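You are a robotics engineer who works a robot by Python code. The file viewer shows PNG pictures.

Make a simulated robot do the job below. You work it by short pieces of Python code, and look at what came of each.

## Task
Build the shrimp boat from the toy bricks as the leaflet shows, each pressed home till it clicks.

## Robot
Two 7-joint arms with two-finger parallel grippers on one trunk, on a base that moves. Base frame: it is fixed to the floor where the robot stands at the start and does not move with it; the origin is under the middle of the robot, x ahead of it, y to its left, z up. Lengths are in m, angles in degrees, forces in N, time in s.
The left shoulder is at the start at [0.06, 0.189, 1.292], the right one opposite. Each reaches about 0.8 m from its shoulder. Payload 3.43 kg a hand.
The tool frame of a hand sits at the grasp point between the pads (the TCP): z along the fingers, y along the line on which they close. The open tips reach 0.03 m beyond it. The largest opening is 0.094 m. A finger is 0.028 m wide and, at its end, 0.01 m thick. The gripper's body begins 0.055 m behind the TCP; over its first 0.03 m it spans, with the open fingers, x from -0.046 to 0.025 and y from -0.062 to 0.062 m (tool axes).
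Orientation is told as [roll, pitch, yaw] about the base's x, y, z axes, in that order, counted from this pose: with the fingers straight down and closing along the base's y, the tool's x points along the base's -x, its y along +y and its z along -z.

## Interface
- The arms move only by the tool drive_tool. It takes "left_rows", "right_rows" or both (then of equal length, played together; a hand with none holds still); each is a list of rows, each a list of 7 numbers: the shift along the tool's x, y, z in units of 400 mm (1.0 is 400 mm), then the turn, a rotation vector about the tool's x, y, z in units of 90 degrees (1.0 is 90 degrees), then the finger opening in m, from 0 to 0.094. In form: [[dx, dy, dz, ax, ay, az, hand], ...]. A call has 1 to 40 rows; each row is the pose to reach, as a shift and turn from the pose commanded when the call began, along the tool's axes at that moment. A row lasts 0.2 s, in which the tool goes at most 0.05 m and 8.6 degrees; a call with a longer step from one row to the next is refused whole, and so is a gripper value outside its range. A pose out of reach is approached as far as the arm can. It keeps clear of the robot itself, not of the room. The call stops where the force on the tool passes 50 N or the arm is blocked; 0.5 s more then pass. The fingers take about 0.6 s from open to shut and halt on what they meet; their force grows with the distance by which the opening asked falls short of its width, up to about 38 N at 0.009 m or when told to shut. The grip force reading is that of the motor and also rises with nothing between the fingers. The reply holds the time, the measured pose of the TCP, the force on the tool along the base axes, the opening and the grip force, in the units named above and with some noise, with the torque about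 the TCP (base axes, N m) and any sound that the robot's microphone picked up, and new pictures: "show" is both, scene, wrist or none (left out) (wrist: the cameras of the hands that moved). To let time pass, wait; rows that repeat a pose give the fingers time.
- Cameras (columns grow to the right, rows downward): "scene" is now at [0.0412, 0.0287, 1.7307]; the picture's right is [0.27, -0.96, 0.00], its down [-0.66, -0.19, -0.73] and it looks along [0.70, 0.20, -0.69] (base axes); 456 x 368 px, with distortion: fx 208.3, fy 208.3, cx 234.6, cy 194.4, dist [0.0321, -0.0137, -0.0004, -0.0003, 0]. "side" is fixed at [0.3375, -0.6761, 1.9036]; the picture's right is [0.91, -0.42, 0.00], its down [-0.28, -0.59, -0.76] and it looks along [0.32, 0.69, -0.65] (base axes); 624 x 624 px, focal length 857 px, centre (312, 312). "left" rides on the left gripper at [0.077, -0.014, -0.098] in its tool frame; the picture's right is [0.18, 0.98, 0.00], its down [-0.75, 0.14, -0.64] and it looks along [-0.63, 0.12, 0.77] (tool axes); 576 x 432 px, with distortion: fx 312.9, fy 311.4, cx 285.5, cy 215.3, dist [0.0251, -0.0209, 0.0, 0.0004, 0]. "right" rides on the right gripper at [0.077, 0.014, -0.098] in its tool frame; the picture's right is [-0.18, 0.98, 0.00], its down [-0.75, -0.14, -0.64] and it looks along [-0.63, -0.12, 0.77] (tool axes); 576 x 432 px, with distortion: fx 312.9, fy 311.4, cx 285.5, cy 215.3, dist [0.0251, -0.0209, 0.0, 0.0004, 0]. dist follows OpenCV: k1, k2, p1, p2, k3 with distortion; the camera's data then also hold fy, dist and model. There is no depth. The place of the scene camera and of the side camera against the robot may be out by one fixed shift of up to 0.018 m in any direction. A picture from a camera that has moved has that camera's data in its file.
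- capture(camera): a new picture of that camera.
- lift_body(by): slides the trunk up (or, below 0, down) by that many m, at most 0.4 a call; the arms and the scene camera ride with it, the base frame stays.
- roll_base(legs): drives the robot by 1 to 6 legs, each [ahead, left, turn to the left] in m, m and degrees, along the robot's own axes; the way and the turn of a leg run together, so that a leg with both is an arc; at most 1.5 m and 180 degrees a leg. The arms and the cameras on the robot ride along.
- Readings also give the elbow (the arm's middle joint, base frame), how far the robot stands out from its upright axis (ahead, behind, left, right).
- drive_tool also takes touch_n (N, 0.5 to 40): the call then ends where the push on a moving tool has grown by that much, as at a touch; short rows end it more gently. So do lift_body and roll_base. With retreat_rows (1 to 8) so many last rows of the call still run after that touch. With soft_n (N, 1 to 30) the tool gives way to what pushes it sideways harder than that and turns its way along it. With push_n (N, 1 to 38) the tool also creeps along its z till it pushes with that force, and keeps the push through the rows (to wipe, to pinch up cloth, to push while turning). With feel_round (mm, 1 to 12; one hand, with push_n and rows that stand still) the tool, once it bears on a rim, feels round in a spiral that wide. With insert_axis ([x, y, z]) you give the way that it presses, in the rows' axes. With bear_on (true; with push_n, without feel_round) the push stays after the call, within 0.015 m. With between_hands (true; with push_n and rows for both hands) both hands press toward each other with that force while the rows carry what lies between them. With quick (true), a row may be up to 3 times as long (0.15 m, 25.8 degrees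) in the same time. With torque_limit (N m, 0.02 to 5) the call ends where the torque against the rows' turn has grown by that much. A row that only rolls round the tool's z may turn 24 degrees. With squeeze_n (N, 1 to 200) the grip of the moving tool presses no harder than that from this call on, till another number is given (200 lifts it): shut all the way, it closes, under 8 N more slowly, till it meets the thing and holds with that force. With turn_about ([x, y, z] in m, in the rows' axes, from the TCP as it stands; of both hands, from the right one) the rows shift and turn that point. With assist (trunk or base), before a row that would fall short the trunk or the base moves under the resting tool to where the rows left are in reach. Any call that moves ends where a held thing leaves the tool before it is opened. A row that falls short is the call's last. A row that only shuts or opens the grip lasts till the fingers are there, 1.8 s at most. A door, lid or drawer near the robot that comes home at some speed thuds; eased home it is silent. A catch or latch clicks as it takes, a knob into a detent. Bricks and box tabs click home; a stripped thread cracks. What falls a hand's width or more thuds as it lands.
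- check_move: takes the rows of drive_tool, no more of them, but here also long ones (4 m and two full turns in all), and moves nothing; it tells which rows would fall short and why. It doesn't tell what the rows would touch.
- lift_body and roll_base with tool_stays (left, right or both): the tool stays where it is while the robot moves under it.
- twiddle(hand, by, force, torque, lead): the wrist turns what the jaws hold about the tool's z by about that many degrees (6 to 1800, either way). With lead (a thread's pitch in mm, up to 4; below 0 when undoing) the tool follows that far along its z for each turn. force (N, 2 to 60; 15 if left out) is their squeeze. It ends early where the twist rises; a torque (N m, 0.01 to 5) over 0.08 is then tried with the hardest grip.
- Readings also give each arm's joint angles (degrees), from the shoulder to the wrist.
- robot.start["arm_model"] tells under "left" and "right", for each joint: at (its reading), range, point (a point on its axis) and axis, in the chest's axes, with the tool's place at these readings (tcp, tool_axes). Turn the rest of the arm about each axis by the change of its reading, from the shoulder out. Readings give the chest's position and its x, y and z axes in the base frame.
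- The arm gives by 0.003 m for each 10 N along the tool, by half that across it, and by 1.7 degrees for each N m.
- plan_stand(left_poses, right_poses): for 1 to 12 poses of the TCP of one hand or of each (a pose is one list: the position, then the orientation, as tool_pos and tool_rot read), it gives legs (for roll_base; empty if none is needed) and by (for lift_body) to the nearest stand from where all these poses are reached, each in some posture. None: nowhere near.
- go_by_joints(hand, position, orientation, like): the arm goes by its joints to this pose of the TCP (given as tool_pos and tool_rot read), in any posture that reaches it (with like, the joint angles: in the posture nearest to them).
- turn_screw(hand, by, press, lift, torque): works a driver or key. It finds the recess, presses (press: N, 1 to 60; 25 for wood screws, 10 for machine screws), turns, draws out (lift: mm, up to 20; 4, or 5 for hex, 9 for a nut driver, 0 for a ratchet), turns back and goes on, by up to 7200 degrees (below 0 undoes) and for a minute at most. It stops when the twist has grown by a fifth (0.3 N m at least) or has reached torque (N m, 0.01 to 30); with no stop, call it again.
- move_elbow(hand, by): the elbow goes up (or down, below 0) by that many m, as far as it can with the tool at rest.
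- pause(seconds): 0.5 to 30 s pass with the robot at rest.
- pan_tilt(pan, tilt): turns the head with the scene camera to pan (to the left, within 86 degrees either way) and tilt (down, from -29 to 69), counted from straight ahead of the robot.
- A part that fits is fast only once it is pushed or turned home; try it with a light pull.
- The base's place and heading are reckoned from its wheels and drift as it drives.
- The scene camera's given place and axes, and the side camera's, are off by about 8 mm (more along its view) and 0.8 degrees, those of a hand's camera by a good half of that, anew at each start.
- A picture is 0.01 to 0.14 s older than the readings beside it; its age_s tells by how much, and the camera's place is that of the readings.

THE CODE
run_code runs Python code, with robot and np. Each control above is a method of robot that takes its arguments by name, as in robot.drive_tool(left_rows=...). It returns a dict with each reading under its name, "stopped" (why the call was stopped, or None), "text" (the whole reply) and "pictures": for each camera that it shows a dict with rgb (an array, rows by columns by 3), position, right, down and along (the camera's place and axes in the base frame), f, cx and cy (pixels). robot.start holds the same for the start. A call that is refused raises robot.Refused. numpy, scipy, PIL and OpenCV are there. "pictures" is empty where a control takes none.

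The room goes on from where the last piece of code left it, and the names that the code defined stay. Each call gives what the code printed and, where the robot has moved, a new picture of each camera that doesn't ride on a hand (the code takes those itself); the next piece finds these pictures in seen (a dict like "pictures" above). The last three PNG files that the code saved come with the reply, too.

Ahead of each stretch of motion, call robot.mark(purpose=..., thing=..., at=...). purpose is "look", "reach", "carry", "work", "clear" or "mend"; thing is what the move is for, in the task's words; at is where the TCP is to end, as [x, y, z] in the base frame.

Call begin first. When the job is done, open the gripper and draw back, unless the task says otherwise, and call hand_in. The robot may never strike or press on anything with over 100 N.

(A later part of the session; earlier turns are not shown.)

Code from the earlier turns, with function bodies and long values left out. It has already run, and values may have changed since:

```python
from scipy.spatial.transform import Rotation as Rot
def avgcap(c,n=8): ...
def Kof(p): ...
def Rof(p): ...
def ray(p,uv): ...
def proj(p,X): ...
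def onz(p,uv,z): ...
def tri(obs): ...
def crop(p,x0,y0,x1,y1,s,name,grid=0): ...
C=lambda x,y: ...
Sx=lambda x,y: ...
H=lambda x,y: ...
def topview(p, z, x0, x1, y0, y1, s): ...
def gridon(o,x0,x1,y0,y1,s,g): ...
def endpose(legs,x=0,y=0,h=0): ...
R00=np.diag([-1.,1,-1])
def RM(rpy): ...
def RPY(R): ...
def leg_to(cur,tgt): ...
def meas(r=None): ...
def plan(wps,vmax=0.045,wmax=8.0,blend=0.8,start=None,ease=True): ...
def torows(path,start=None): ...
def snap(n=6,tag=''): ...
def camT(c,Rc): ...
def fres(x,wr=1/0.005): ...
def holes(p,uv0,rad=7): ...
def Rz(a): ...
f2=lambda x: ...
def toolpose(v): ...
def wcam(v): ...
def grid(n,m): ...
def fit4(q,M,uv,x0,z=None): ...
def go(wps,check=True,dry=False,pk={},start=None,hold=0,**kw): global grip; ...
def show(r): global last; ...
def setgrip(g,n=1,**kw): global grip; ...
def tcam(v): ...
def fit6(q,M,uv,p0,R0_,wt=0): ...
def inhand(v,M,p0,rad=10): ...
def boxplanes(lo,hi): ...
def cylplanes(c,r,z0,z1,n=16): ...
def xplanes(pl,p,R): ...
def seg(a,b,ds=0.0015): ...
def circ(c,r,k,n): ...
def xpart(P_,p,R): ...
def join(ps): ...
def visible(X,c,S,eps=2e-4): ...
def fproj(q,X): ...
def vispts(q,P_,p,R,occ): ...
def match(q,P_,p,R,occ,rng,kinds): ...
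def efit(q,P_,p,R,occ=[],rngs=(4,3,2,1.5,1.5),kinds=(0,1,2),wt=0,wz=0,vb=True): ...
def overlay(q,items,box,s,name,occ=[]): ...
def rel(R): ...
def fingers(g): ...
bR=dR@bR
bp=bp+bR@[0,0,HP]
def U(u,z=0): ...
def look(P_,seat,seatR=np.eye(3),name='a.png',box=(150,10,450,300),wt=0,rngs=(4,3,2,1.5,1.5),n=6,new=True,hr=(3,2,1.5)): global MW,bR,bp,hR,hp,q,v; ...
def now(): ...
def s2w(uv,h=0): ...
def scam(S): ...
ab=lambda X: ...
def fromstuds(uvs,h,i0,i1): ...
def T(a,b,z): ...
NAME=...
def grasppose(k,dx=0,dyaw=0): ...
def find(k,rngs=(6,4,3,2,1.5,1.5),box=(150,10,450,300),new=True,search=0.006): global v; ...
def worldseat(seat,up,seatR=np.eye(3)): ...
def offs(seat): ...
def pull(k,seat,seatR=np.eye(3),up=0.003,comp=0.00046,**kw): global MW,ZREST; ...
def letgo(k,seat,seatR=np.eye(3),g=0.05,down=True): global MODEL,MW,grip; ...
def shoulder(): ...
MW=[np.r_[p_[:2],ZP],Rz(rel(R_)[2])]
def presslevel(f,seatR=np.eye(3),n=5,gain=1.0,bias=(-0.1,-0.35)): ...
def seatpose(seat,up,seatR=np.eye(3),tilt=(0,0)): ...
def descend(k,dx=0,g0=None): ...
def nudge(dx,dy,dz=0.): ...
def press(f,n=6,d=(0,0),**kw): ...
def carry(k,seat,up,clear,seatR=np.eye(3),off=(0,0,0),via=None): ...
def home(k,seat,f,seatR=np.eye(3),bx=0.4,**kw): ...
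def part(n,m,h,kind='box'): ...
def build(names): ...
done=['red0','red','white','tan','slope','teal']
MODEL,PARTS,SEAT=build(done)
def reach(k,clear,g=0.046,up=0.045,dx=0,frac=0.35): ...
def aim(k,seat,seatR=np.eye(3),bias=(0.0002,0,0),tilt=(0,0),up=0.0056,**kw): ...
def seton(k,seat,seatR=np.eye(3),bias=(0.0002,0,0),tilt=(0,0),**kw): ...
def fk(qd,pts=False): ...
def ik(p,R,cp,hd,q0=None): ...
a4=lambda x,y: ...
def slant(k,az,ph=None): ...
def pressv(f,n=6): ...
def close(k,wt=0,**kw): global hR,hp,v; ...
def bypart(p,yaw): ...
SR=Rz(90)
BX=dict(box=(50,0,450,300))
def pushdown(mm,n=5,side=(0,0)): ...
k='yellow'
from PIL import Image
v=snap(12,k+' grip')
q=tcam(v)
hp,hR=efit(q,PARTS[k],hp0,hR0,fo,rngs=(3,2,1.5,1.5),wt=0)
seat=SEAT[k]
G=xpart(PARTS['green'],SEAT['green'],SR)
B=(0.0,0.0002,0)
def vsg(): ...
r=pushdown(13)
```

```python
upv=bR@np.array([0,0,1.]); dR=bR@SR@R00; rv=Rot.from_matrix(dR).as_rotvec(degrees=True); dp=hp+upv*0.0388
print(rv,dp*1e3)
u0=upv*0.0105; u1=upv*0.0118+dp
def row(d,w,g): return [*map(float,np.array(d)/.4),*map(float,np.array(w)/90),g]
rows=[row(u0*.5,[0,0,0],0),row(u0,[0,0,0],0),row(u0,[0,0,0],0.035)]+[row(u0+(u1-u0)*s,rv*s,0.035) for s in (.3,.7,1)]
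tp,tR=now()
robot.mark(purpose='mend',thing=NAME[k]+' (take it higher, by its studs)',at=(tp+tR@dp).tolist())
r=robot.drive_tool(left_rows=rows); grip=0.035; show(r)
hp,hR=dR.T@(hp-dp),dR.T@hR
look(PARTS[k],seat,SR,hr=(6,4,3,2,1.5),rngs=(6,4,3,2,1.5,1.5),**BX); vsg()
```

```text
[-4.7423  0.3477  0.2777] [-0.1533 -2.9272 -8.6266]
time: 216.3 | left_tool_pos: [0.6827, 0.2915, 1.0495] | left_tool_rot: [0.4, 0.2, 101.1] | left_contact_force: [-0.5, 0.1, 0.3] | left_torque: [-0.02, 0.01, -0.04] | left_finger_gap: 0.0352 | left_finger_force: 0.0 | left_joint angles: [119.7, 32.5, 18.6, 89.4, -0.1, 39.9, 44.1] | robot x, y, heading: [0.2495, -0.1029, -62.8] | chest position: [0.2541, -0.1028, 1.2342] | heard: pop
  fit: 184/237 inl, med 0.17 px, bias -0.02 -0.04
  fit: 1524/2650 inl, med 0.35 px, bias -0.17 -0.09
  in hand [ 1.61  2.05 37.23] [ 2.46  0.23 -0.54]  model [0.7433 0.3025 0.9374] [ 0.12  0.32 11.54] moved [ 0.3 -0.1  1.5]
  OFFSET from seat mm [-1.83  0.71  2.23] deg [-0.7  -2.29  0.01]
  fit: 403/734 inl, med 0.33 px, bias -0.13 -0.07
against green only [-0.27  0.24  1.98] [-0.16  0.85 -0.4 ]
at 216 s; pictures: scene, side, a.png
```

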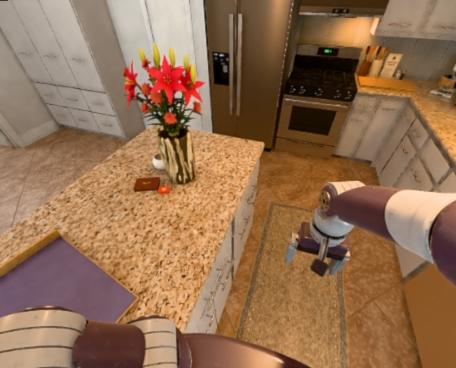

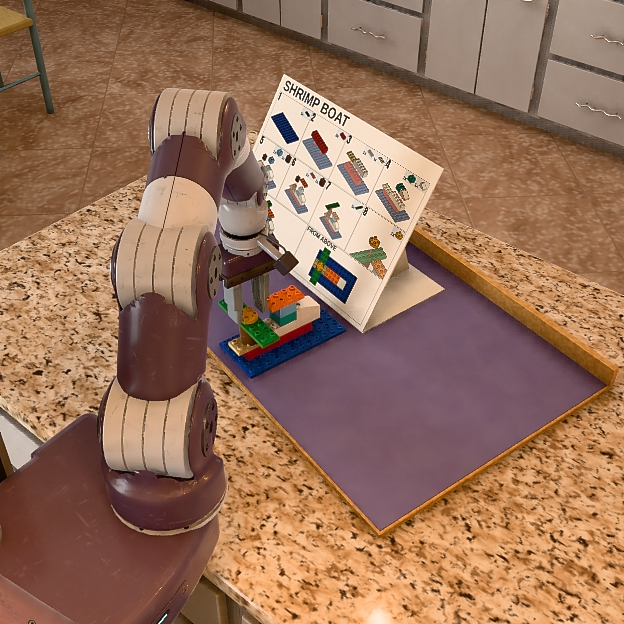

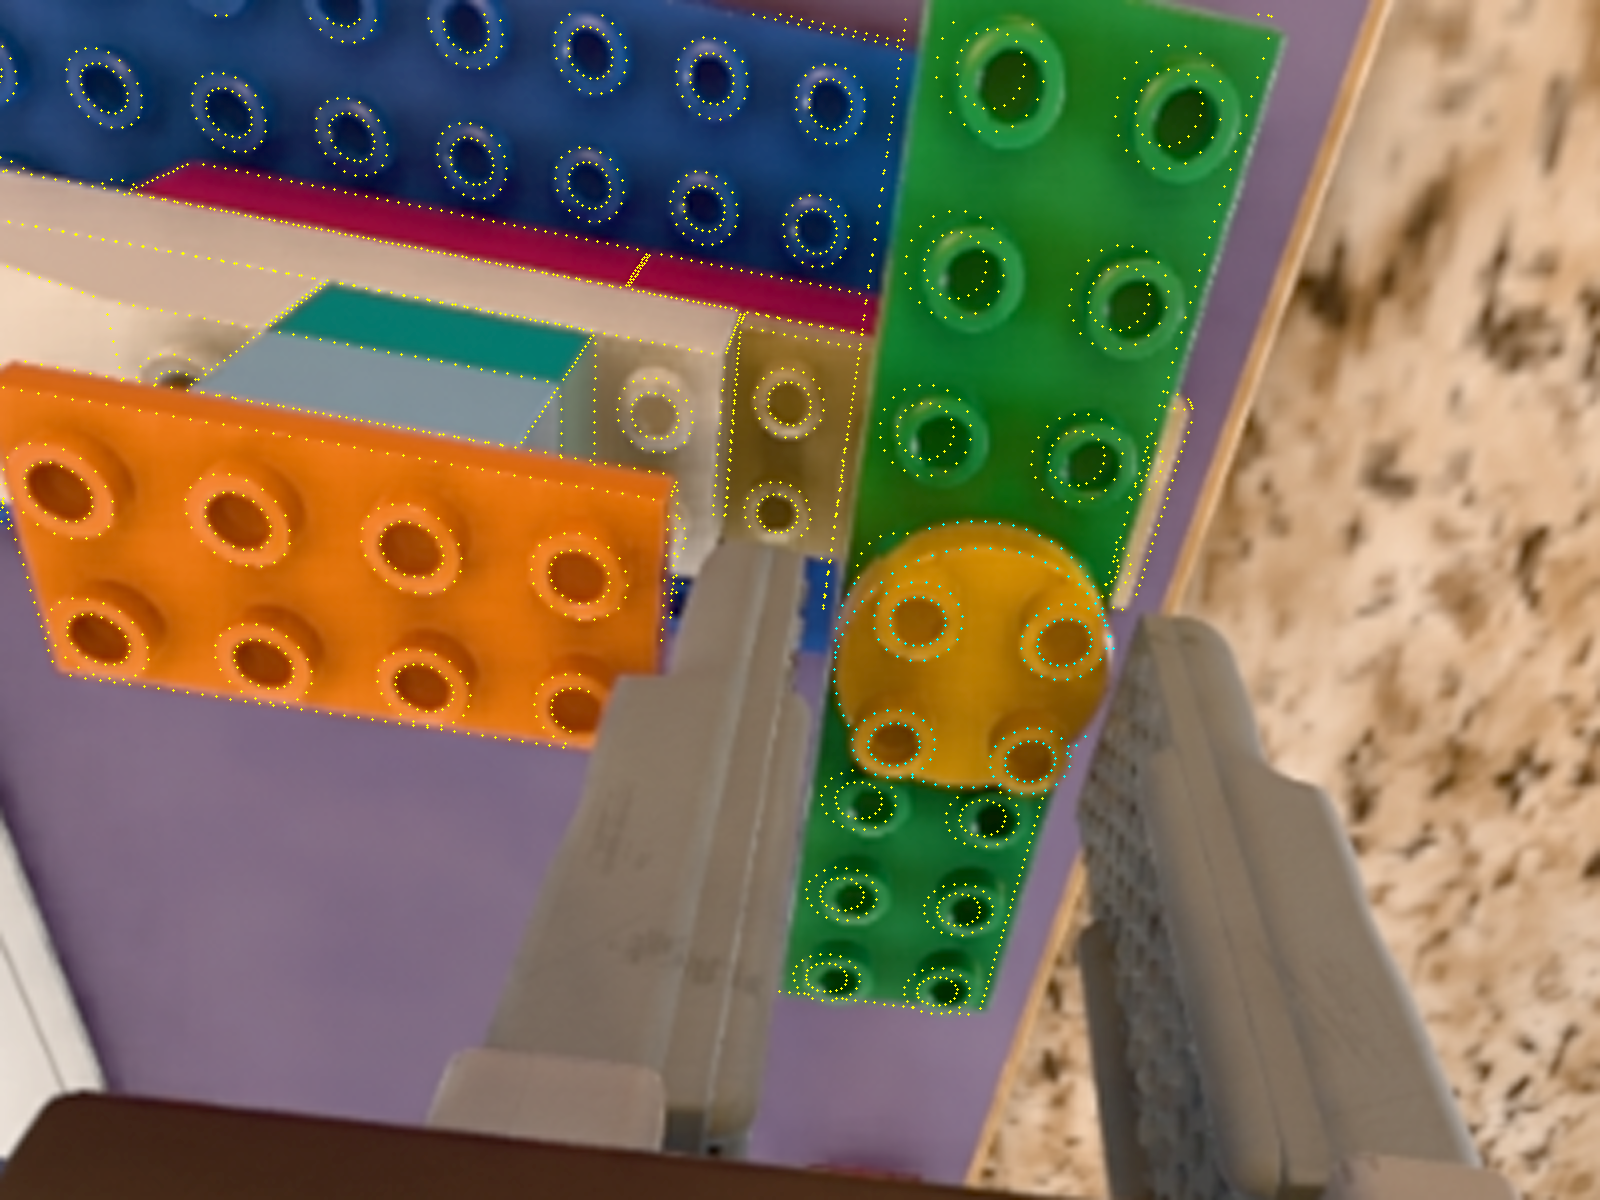

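```python
print(done, {kk:SEAT[kk] for kk in SEAT})
v=snap(12); q=tcam(v); fo=fingers(v['gap'])
BASE=build([d for d in done if d not in ('tan','brown1','brown2','green')])[0]
TAN=xpart(PARTS['tan'],SEAT['tan'],np.eye(3))
Y=xpart(PARTS[k],hp,hR)
piv=np.array([-0.08,0,0.0256]); Rt=Rot.from_euler('y',-2.3,degrees=True).as_matrix()
gp,gR=efit(q,G,bp+bR@(piv-Rt@piv),bR@Rt,fo+Y['S'],rngs=(4,3,2,1.5,1.5))
Gs=xpart(G,gp,gR)['S']
bp,bR=efit(q,BASE,bp,bR,fo+Y['S']+Gs+xpart(TAN,bp,bR)['S'],rngs=(3,2,1.5,1.5))
print('green vs base',((bR.T@(gp+gR@SEAT['green']-bp)-SEAT['green'])*1e3).round(2),rel(bR.T@gR))
print('yellow vs green',((gR.T@(hp-gp)-seat)*1e3).round(2),rel(gR.T@hR@SR.T))
for wt in (0,1e4):
    tp_,tR_=efit(q,TAN,bp,bR,fo+Y['S']+Gs+xpart(BASE,bp,bR)['S'],rngs=(3,2,1.5,1.5),wt=wt)
    print('tan vs base',((bR.T@(tp_+tR_@SEAT['tan']-bp)-SEAT['tan'])*1e3).round(2),rel(bR.T@tR_))
overlay(q,[(join([BASE,TAN]),bp,bR),(G,gp,gR),(PARTS[k],hp,hR)],(190,40,380,180),8,'a.png',fo)
ims=[robot.capture(camera='side')['pictures']['side']['rgb'].astype(float) for i in range(10)]
A2=np.mean(ims,0)
Image.fromarray(np.clip((A2/255)**0.75*255,0,255).astype(np.uint8)).crop((210,280,320,380)).resize((1320,1200),Image.LANCZOS).save('b.png')
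```

```text
['red0', 'red', 'white', 'tan', 'slope', 'teal', 'lblue', 'brown1', 'orange', 'brown2', 'green'] {'red0': array([-0.048,  0.   ,  0.   ]), 'red': array([0.016, 0.   , 0.   ]), 'white': array([0.016 , 0.    , 0.0192]), 'tan': array([-0.064 ,  0.    ,  0.0192]), 'teal': array([0.    , 0.    , 0.0384]), 'slope': array([0.04  , 0.    , 0.0384]), 'lblue': array([0.    , 0.    , 0.0576]), 'brown1': array([-0.064 ,  0.    ,  0.0256]), 'orange': array([0.    , 0.    , 0.0768]), 'brown2': array([-0.064 ,  0.    ,  0.0448]), 'green': array([-0.064,  0.   ,  0.064]), 'yellow': array([-0.064 ,  0.    ,  0.0704])}
  fit: 584/739 inl, med 0.21 px, bias -0.13 -0.02
  fit: 1457/1790 inl, med 0.25 px, bias -0.17 -0.03
green vs base [-1.79  0.7  -0.22] [ 0.22 -3.28 -0.01]
yellow vs green [ 0.22 -0.35  3.07] [-0.8  1.   0.1]
  fit: 116/128 inl, med 0.12 px, bias -0.19 -0.09
tan vs base [ 0.06  0.39 -0.68] [-0.1  -0.03 -0.05]
  fit: 112/117 inl, med 0.11 px, bias -0.19 -0.09
tan vs base [ 0.04  0.43 -0.71] [-0.    0.   -0.05]
at 216 s; pictures: a.png, b.png
```

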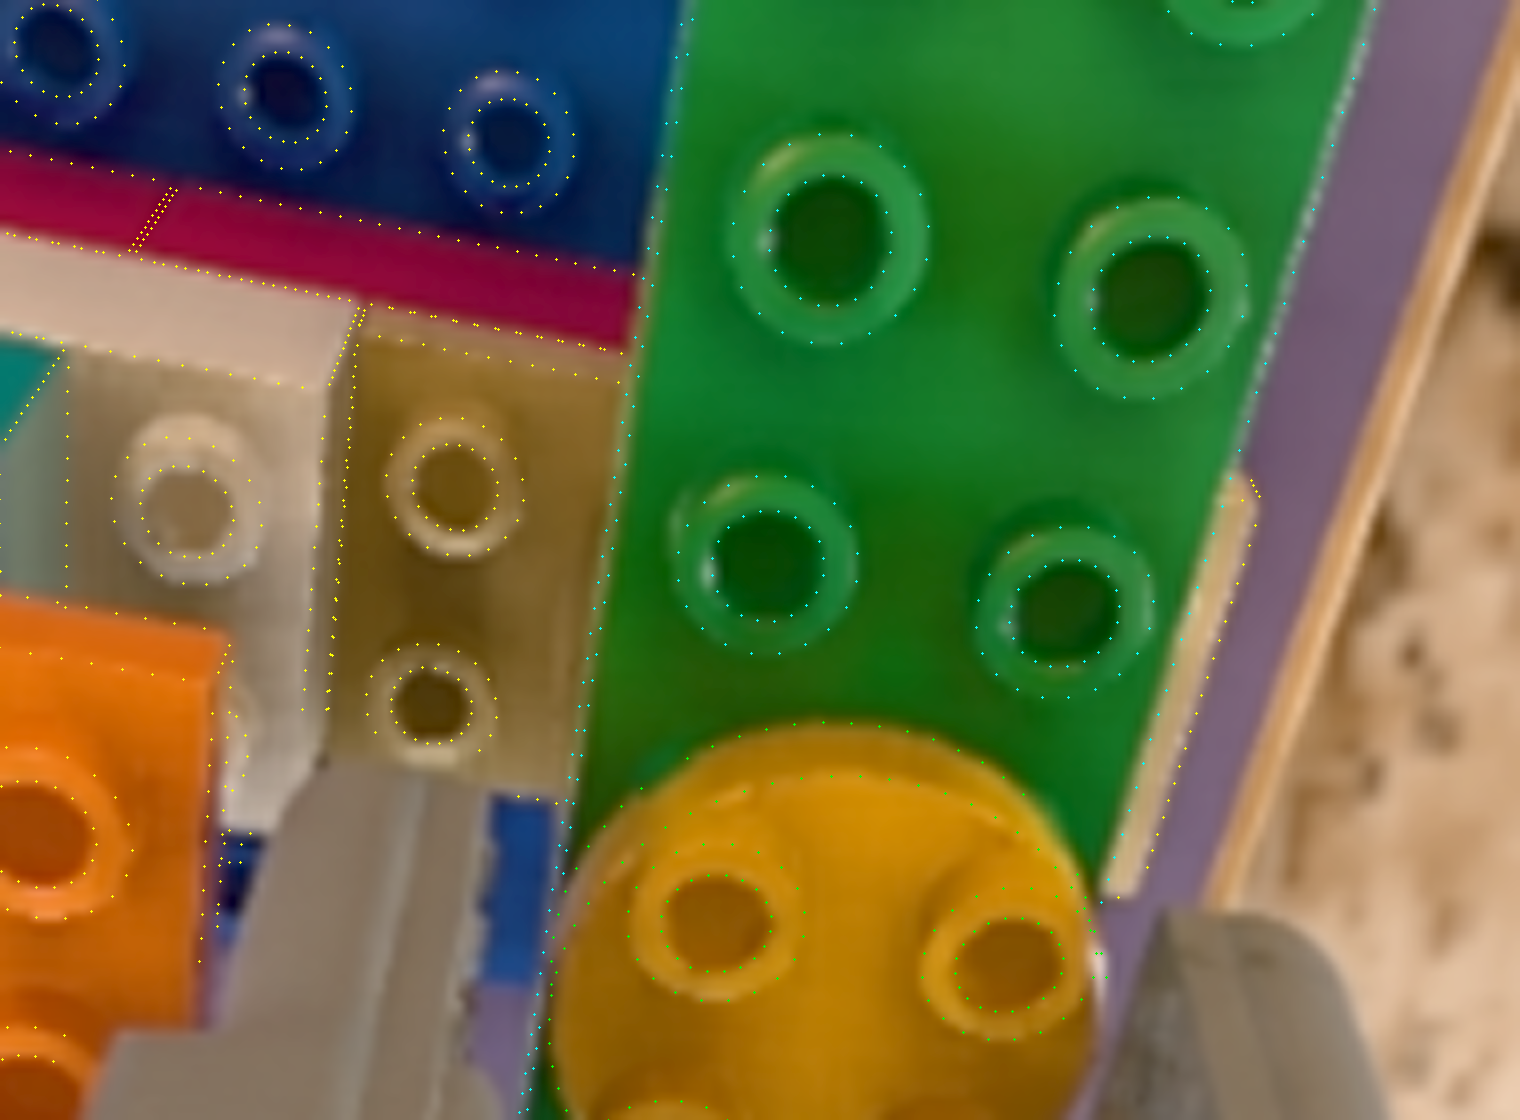

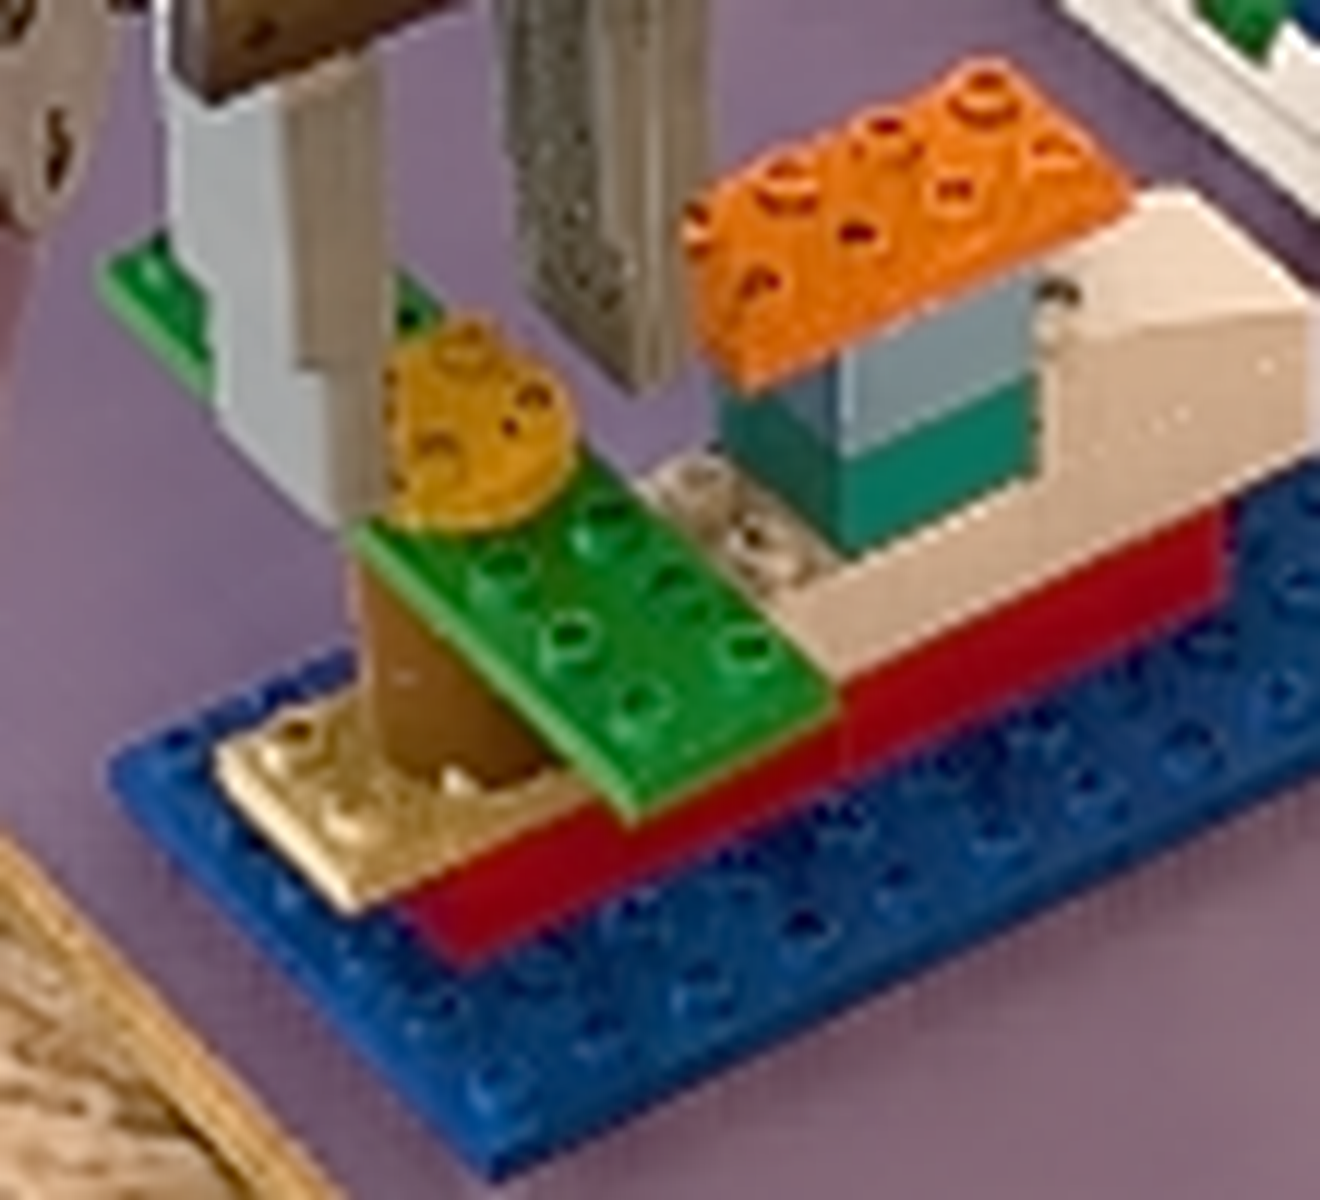

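```python
def look3(name='a.png',hr=(4,3,2,1.5),rn=(4,3,2,1.5,1.5),follow=True,n=8):
    """yellow, green and hull fitted each by itself"""
    global v,q,hp,hR,gp,gR,bp,bR,MW
    t0,R0_=toolpose(v); v=snap(n); q=tcam(v); t1,R1_=toolpose(v); fo=fingers(v['gap'])
    mv=lambda p,R:(R1_.T@(t0+R0_@p-t1),R1_.T@R0_@R)
    if follow: hp,hR=mv(hp,hR)
    gp,gR=mv(gp,gR); bp,bR=mv(bp,bR)
    hp,hR=efit(q,PARTS[k],hp,hR,fo,rngs=hr); Ys=xpart(PARTS[k],hp,hR)['S']
    gp,gR=efit(q,G,gp,gR,fo+Ys,rngs=rn)
    bp,bR=efit(q,HULL,bp,bR,fo+Ys+xpart(G,gp,gR)['S'],rngs=rn); MW=[t1+R1_@bp,R1_@bR]
    print('yellow in hand',(hp*1e3).round(2),rel(hR@R00),' hull',MW[0],rel(MW[1]),' mast axis in hand',((bp+bR@seat)*1e3).round(2),rel(bR@SR@R00))
    print('green vs hull',((bR.T@(gp+gR@SEAT['green']-bp)-SEAT['green'])*1e3).round(2),rel(bR.T@gR))
    print('yellow vs green',((gR.T@(hp-gp)-seat)*1e3).round(2),rel(gR.T@hR@SR.T),' vs hull',offs(seat).round(2),rel(bR.T@hR@SR.T))
    if name: overlay(q,[(HULL,bp,bR),(G,gp,gR),(PARTS[k],hp,hR)],(50,0,450,300),4,name,fo)
HULL=join([BASE,TAN])
d1=np.array([0.0004,0.0006,-0.0020]); d2=np.array([0.0015,0.0022,-0.0022])
r=robot.drive_tool(left_rows=[row(d1,[0,0,0],0.035),row(d2,[0,0,0],0.035),row(d2,[0,0,0],0.029)]); grip=0.029; show(r)
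look3()
```

```text
time: 217.4 | left_tool_pos: [0.6786, 0.288, 1.0502] | left_tool_rot: [0.2, 0.3, 101.0] | left_contact_force: [0.1, 0.4, -0.4] | left_torque: [0.03, -0.01, 0.0] | left_finger_gap: 0.0294 | left_finger_force: 0.0 | left_joint angles: [119.8, 31.5, 18.8, 90.3, -0.1, 39.8, 43.9] | robot x, y, heading: [0.2495, -0.1029, -62.8] | chest position: [0.254, -0.103, 1.2342]
  fit: 146/209 inl, med 0.25 px, bias -0.09 -0.07
  fit: 498/589 inl, med 0.23 px, bias -0.13 0.01
  fit: 1715/2081 inl, med 0.26 px, bias -0.12 -0.03
yellow in hand [-0.49 -1.04 40.7 ] [ 2.43  0.19 -0.74]  hull [0.7435 0.3023 0.9371] [ 0.12  0.26 11.42]  mast axis in hand [-0.24 -3.19 43.63] [ 0.14 -0.31 -0.46]
green vs hull [-1.6   0.63 -0.04] [ 0.26 -4.12 -0.07]
yellow vs green [ 0.14 -0.31  2.99] [-0.76  1.84  0.38]  vs hull [-2.13  0.28  2.94] [-0.52 -2.28  0.29]
at 217 s; pictures: scene, side, a.png
```

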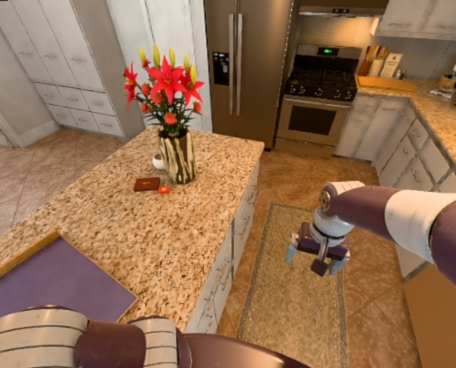

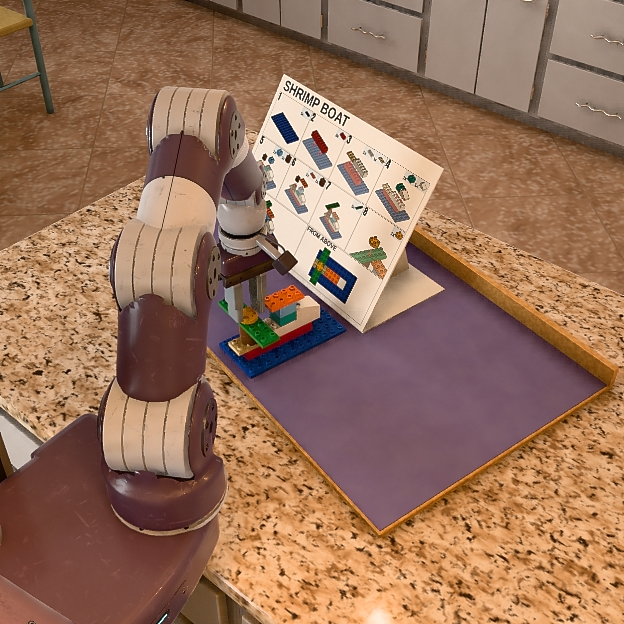

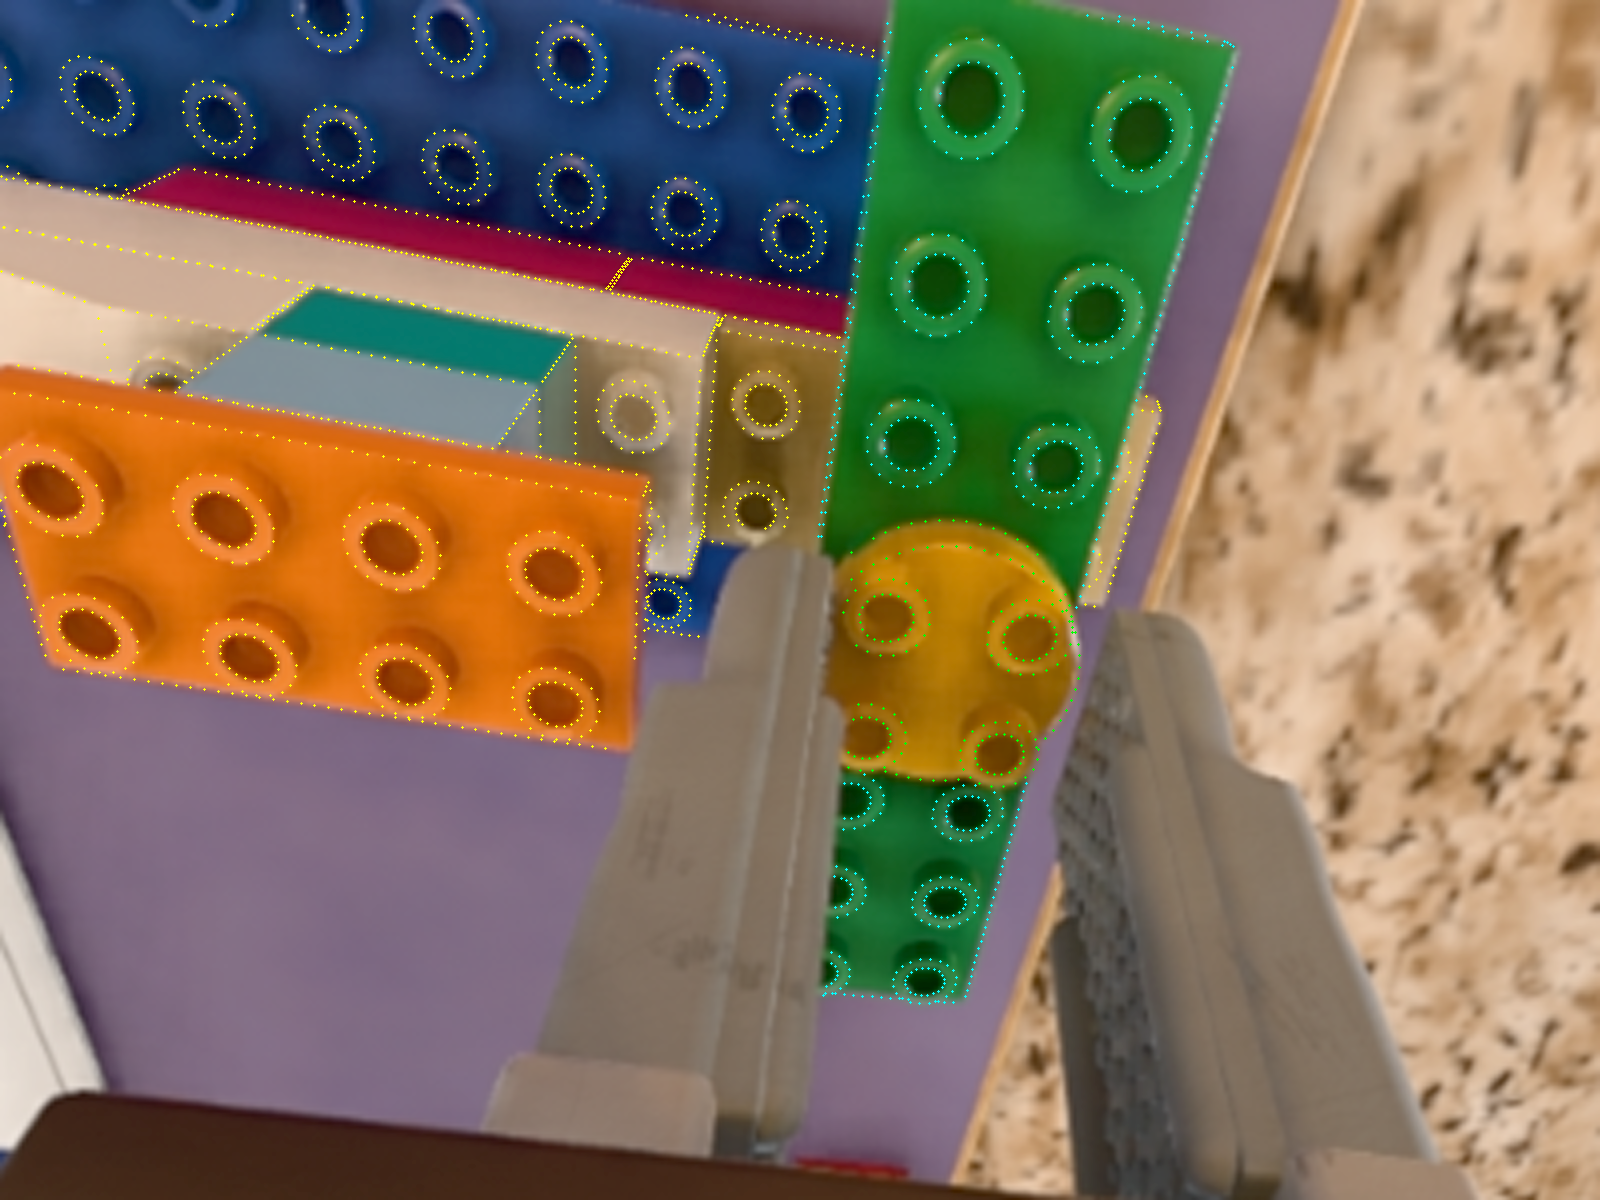

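```python
d1=np.array([-0.0001,-0.0005,0.0012])
rows=[row(d1,[0,0,0],0.029),row(d1,[0,0,0],0.025),row(d1+[0,0,0.0012],[0,0,0],0.025),row(d1+[0,-0.0002,0.0027],[0,0,0],0.025)]
r=robot.drive_tool(left_rows=rows); grip=0.025; show(r)
look3()
```

```text
time: 218.7 | left_tool_pos: [0.6805, 0.2887, 1.0453] | left_tool_rot: [0.3, 0.3, 101.1] | left_contact_force: [-1.8, 1.3, 0.2] | left_torque: [0.02, 0.04, 0.01] | left_finger_gap: 0.0309 | left_finger_force: 23.0 | left_joint angles: [119.8, 32.3, 19.0, 89.9, 0.1, 39.3, 43.9] | robot x, y, heading: [0.2495, -0.1029, -62.8] | chest position: [0.2545, -0.1025, 1.2341] | stopped in row 4 (left hand): the held thing left the tool; the commanded pose is now the measured one
  fit: 171/215 inl, med 0.21 px, bias -0.01 -0.05
  fit: 514/614 inl, med 0.23 px, bias -0.12 -0.01
  fit: 1655/2031 inl, med 0.25 px, bias -0.12 -0.07
yellow in hand [-0.13 -0.07 35.13] [ 1.19 -0.05 -0.3 ]  hull [0.7435 0.3027 0.9356] [ 0.    0.22 11.54]  mast axis in hand [ 0.33 -1.43 37.77] [ 0.15 -0.42 -0.46]
green vs hull [-0.98  0.73 -0.25] [ 0.24 -2.81 -0.14]
yellow vs green [ 0.09 -0.2   2.9 ] [-0.62  1.78 -0.  ]  vs hull [-1.35  0.5   2.65] [-0.37 -1.04 -0.15]
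at 219 s; pictures: scene, side, a.png
```

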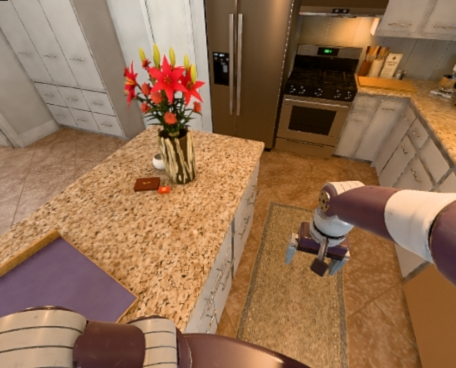

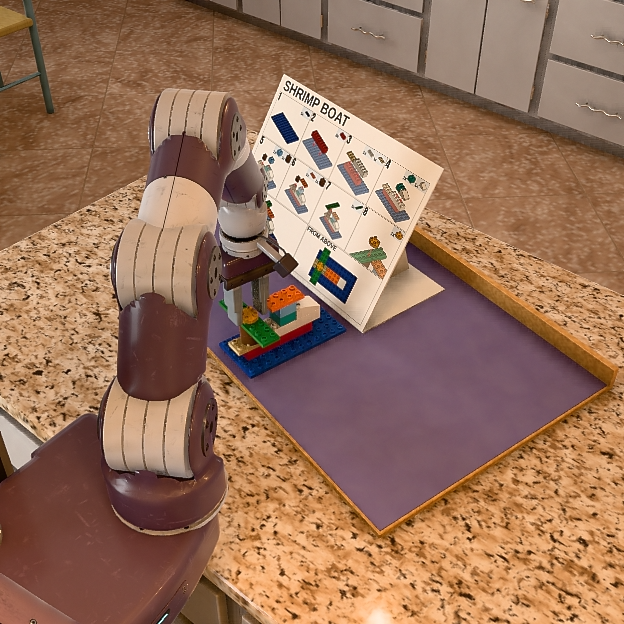

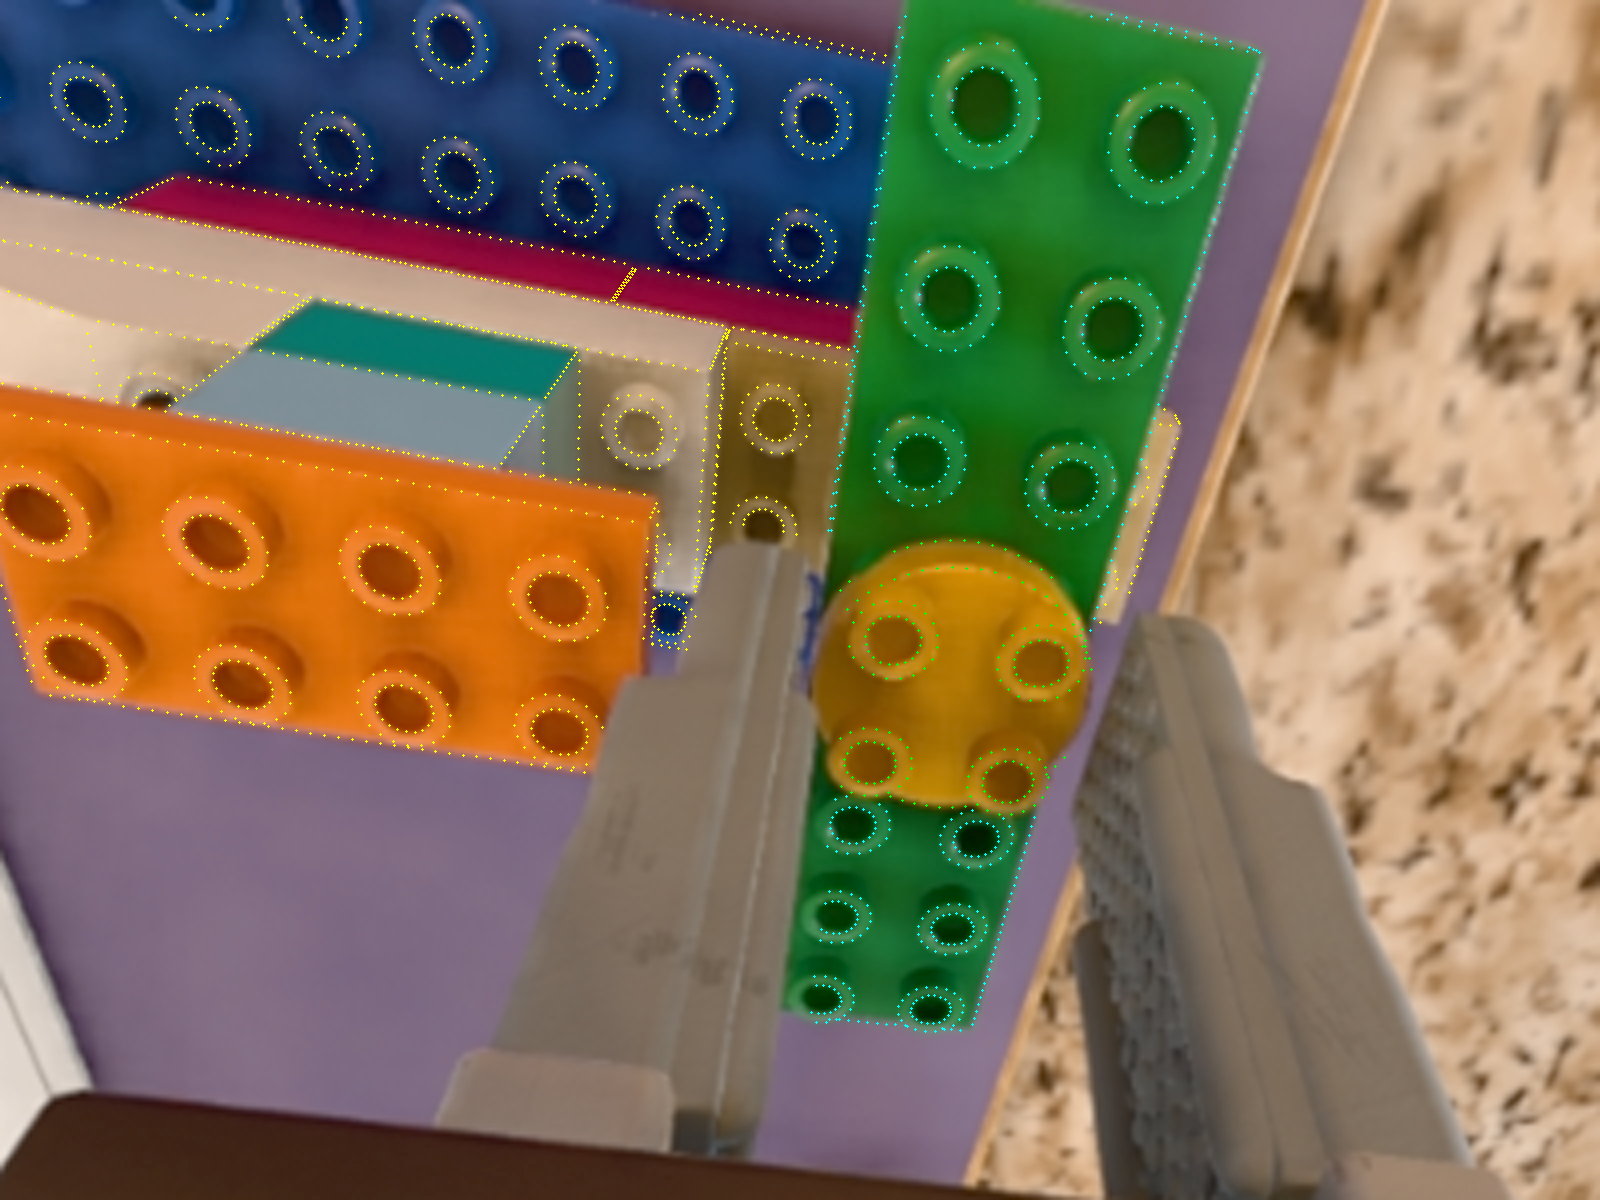

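```python
for i in range(3):
    c=robot.capture(camera='left'); print({kk:c[kk] for kk in c if kk not in ('pictures','text')}); 
print(c['text']); print(v['gap']); print(r['text'])
im=Image.fromarray(np.clip(v['rgb'].astype(float)*1.3,0,255).astype(np.uint8)).crop((215,110,375,235)).resize((1280,1000),Image.LANCZOS); im.save('a.png')
ims=[robot.capture(camera='side')['pictures']['side']['rgb'].astype(float) for i in range(10)]
A3=np.mean(ims,0)
Image.fromarray(np.clip((A3/255)**0.75*255,0,255).astype(np.uint8)).crop((210,280,320,380)).resize((1320,1200),Image.LANCZOS).save('b.png')
```

```text
{'stopped': None, 'taken': ''}
{'stopped': None, 'taken': ''}
{'stopped': None, 'taken': ''}
taken
0.0309
time: 218.7
left_tool_pos: [0.6805, 0.2887, 1.0453]
left_tool_rot: [0.3, 0.3, 101.1]
left_contact_force: [-1.8, 1.3, 0.2]
left_torque: [0.02, 0.04, 0.01]
left_finger_gap: 0.0309
left_finger_force: 23.0
left_joint angles: [119.8, 32.3, 19.0, 89.9, 0.1, 39.3, 43.9]
left_elbow: [0.5757, 0.1249, 1.4431]
right_tool_pos: [0.3322, -0.4424, 1.2032]
right_tool_rot: [-0.1, -0.1, -62.7]
right_contact_force: [-0.1, -0.2, -0.4]
right_torque: [-0.01, 0.01, -0.03]
right_finger_gap: 0.094
right_finger_force: 0.1
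right_joint angles: [-20.2, -2.0, 13.1, 115.3, 0.0, 53.6, 20.2]
right_elbow: [0.156, -0.2846, 1.5419]
left joints allow a turn about the tool's z of: [210.0, -120.0]
trunk travel left (down, up): [-0.806, 0.184]
robot x, y, heading: [0.2495, -0.1029, -62.8]
stands out: [0.388, 0.25, 0.616, 0.271]
chest position: [0.2545, -0.1025, 1.2341]
chest axes: [[0.4589, -0.8885, 0.0007], [0.8885, 0.4589, -0.0019], [0.0013, 0.0015, 1.0]]
head pan, tilt: [15.7, 43.3]
stopped in row 4 (left hand): the held thing left the tool; the commanded pose is now the measured one
at 219 s; pictures: a.png, b.png
```

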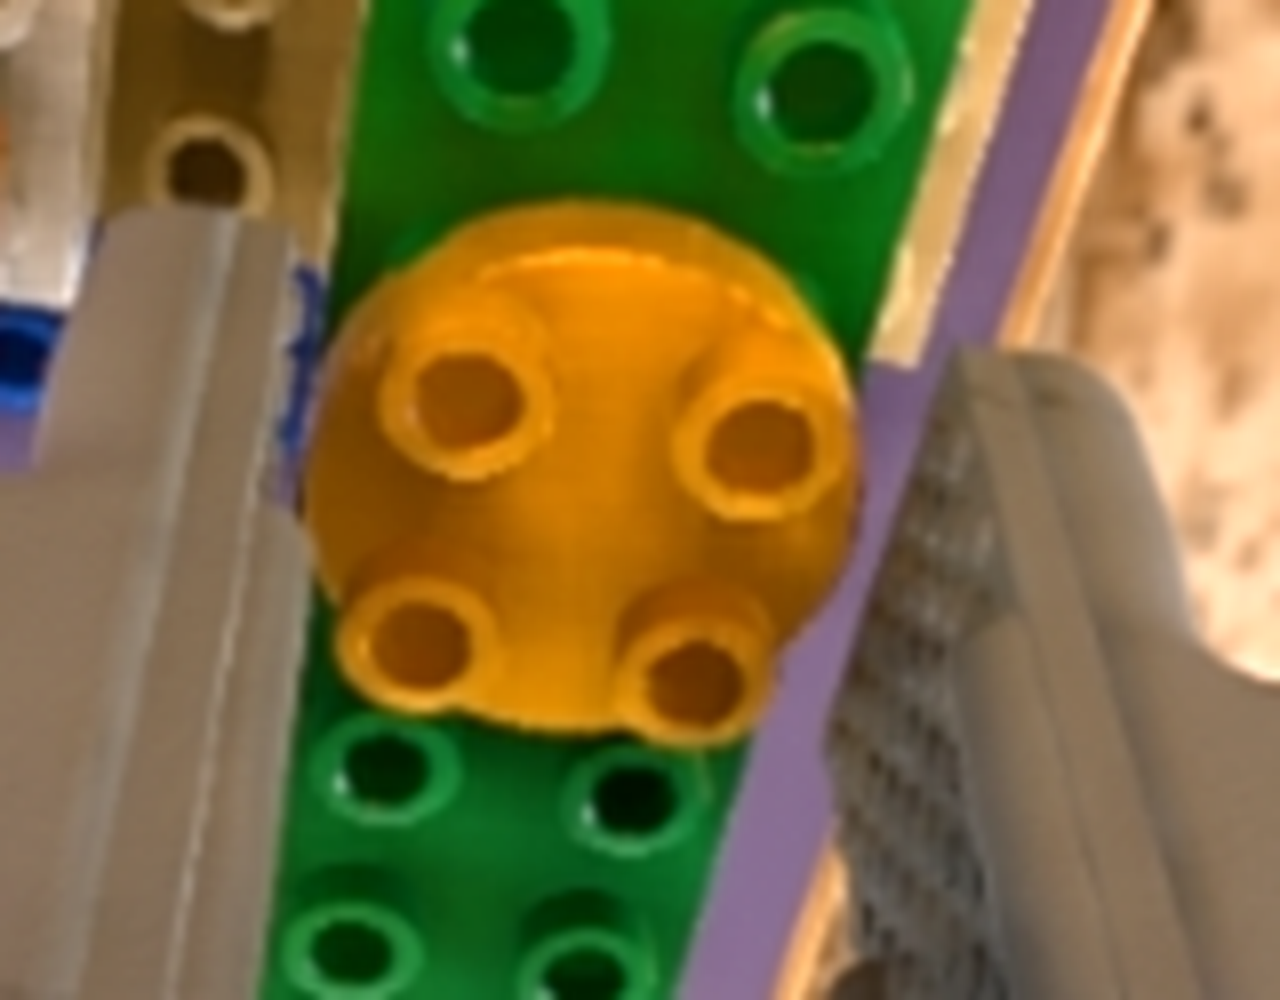

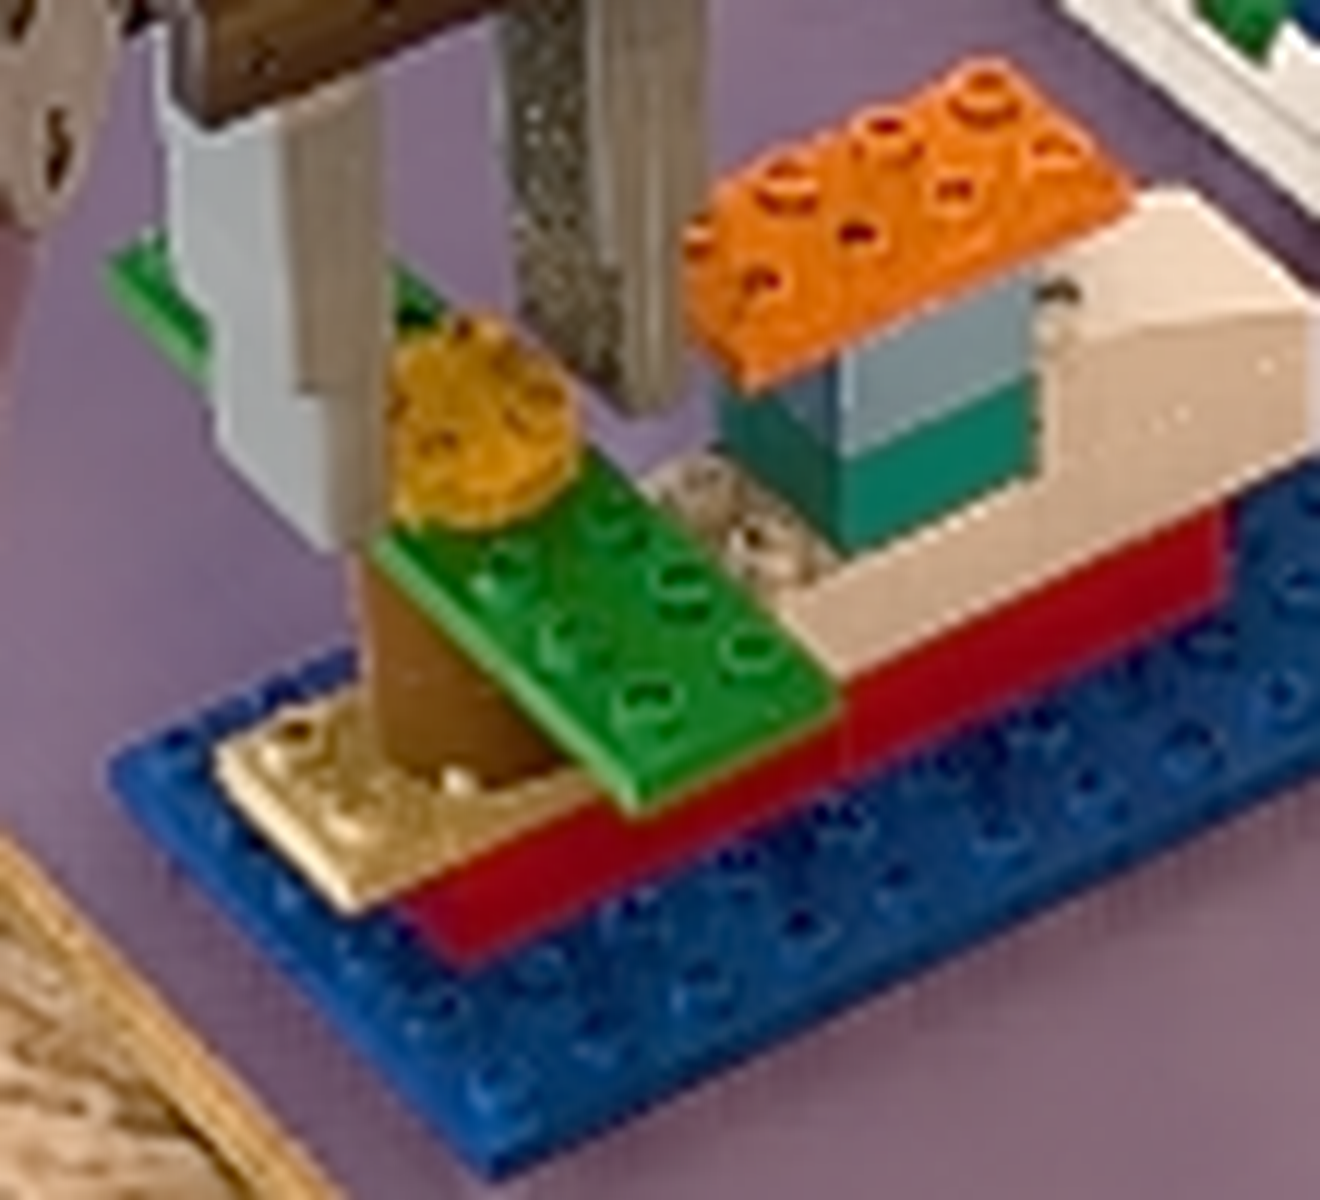

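```python
r=robot.pause(seconds=0.5); show(r); look3()
```

```text
time: 219.2 | left_tool_pos: [0.6794, 0.2897, 1.0456] | left_tool_rot: [0.2, 0.3, 101.0] | left_contact_force: [-0.6, -0.3, 1.0] | left_mean force: [-0.35, 0.03, 0.04] | left_torque: [-0.03, 0.0, -0.04] | left_finger_gap: 0.0305 | left_finger_force: 21.9 | left_joint angles: [119.9, 32.2, 19.1, 90.0, 0.1, 39.1, 43.7] | robot x, y, heading: [0.2495, -0.1029, -62.8] | chest position: [0.2539, -0.103, 1.2342]
  fit: 175/212 inl, med 0.17 px, bias -0.04 -0.04
  fit: 515/609 inl, med 0.25 px, bias -0.12 -0.02
  fit: 1641/2027 inl, med 0.26 px, bias -0.13 -0.06
yellow in hand [ 0.07  0.02 34.89] [ 1.13  0.04 -0.38]  hull [0.7433 0.3032 0.9362] [ 0.01  0.38 11.44]  mast axis in hand [ 0.34 -1.58 37.77] [-0.03 -0.32 -0.44]
green vs hull [-1.14  0.63 -0.16] [ 0.26 -3.3  -0.09]
yellow vs green [ 0.08 -0.29  3.06] [-0.63  2.14  0.04]  vs hull [-1.6   0.3   2.88] [-0.37 -1.16 -0.06]
at 219 s; pictures: scene, side, a.png
```

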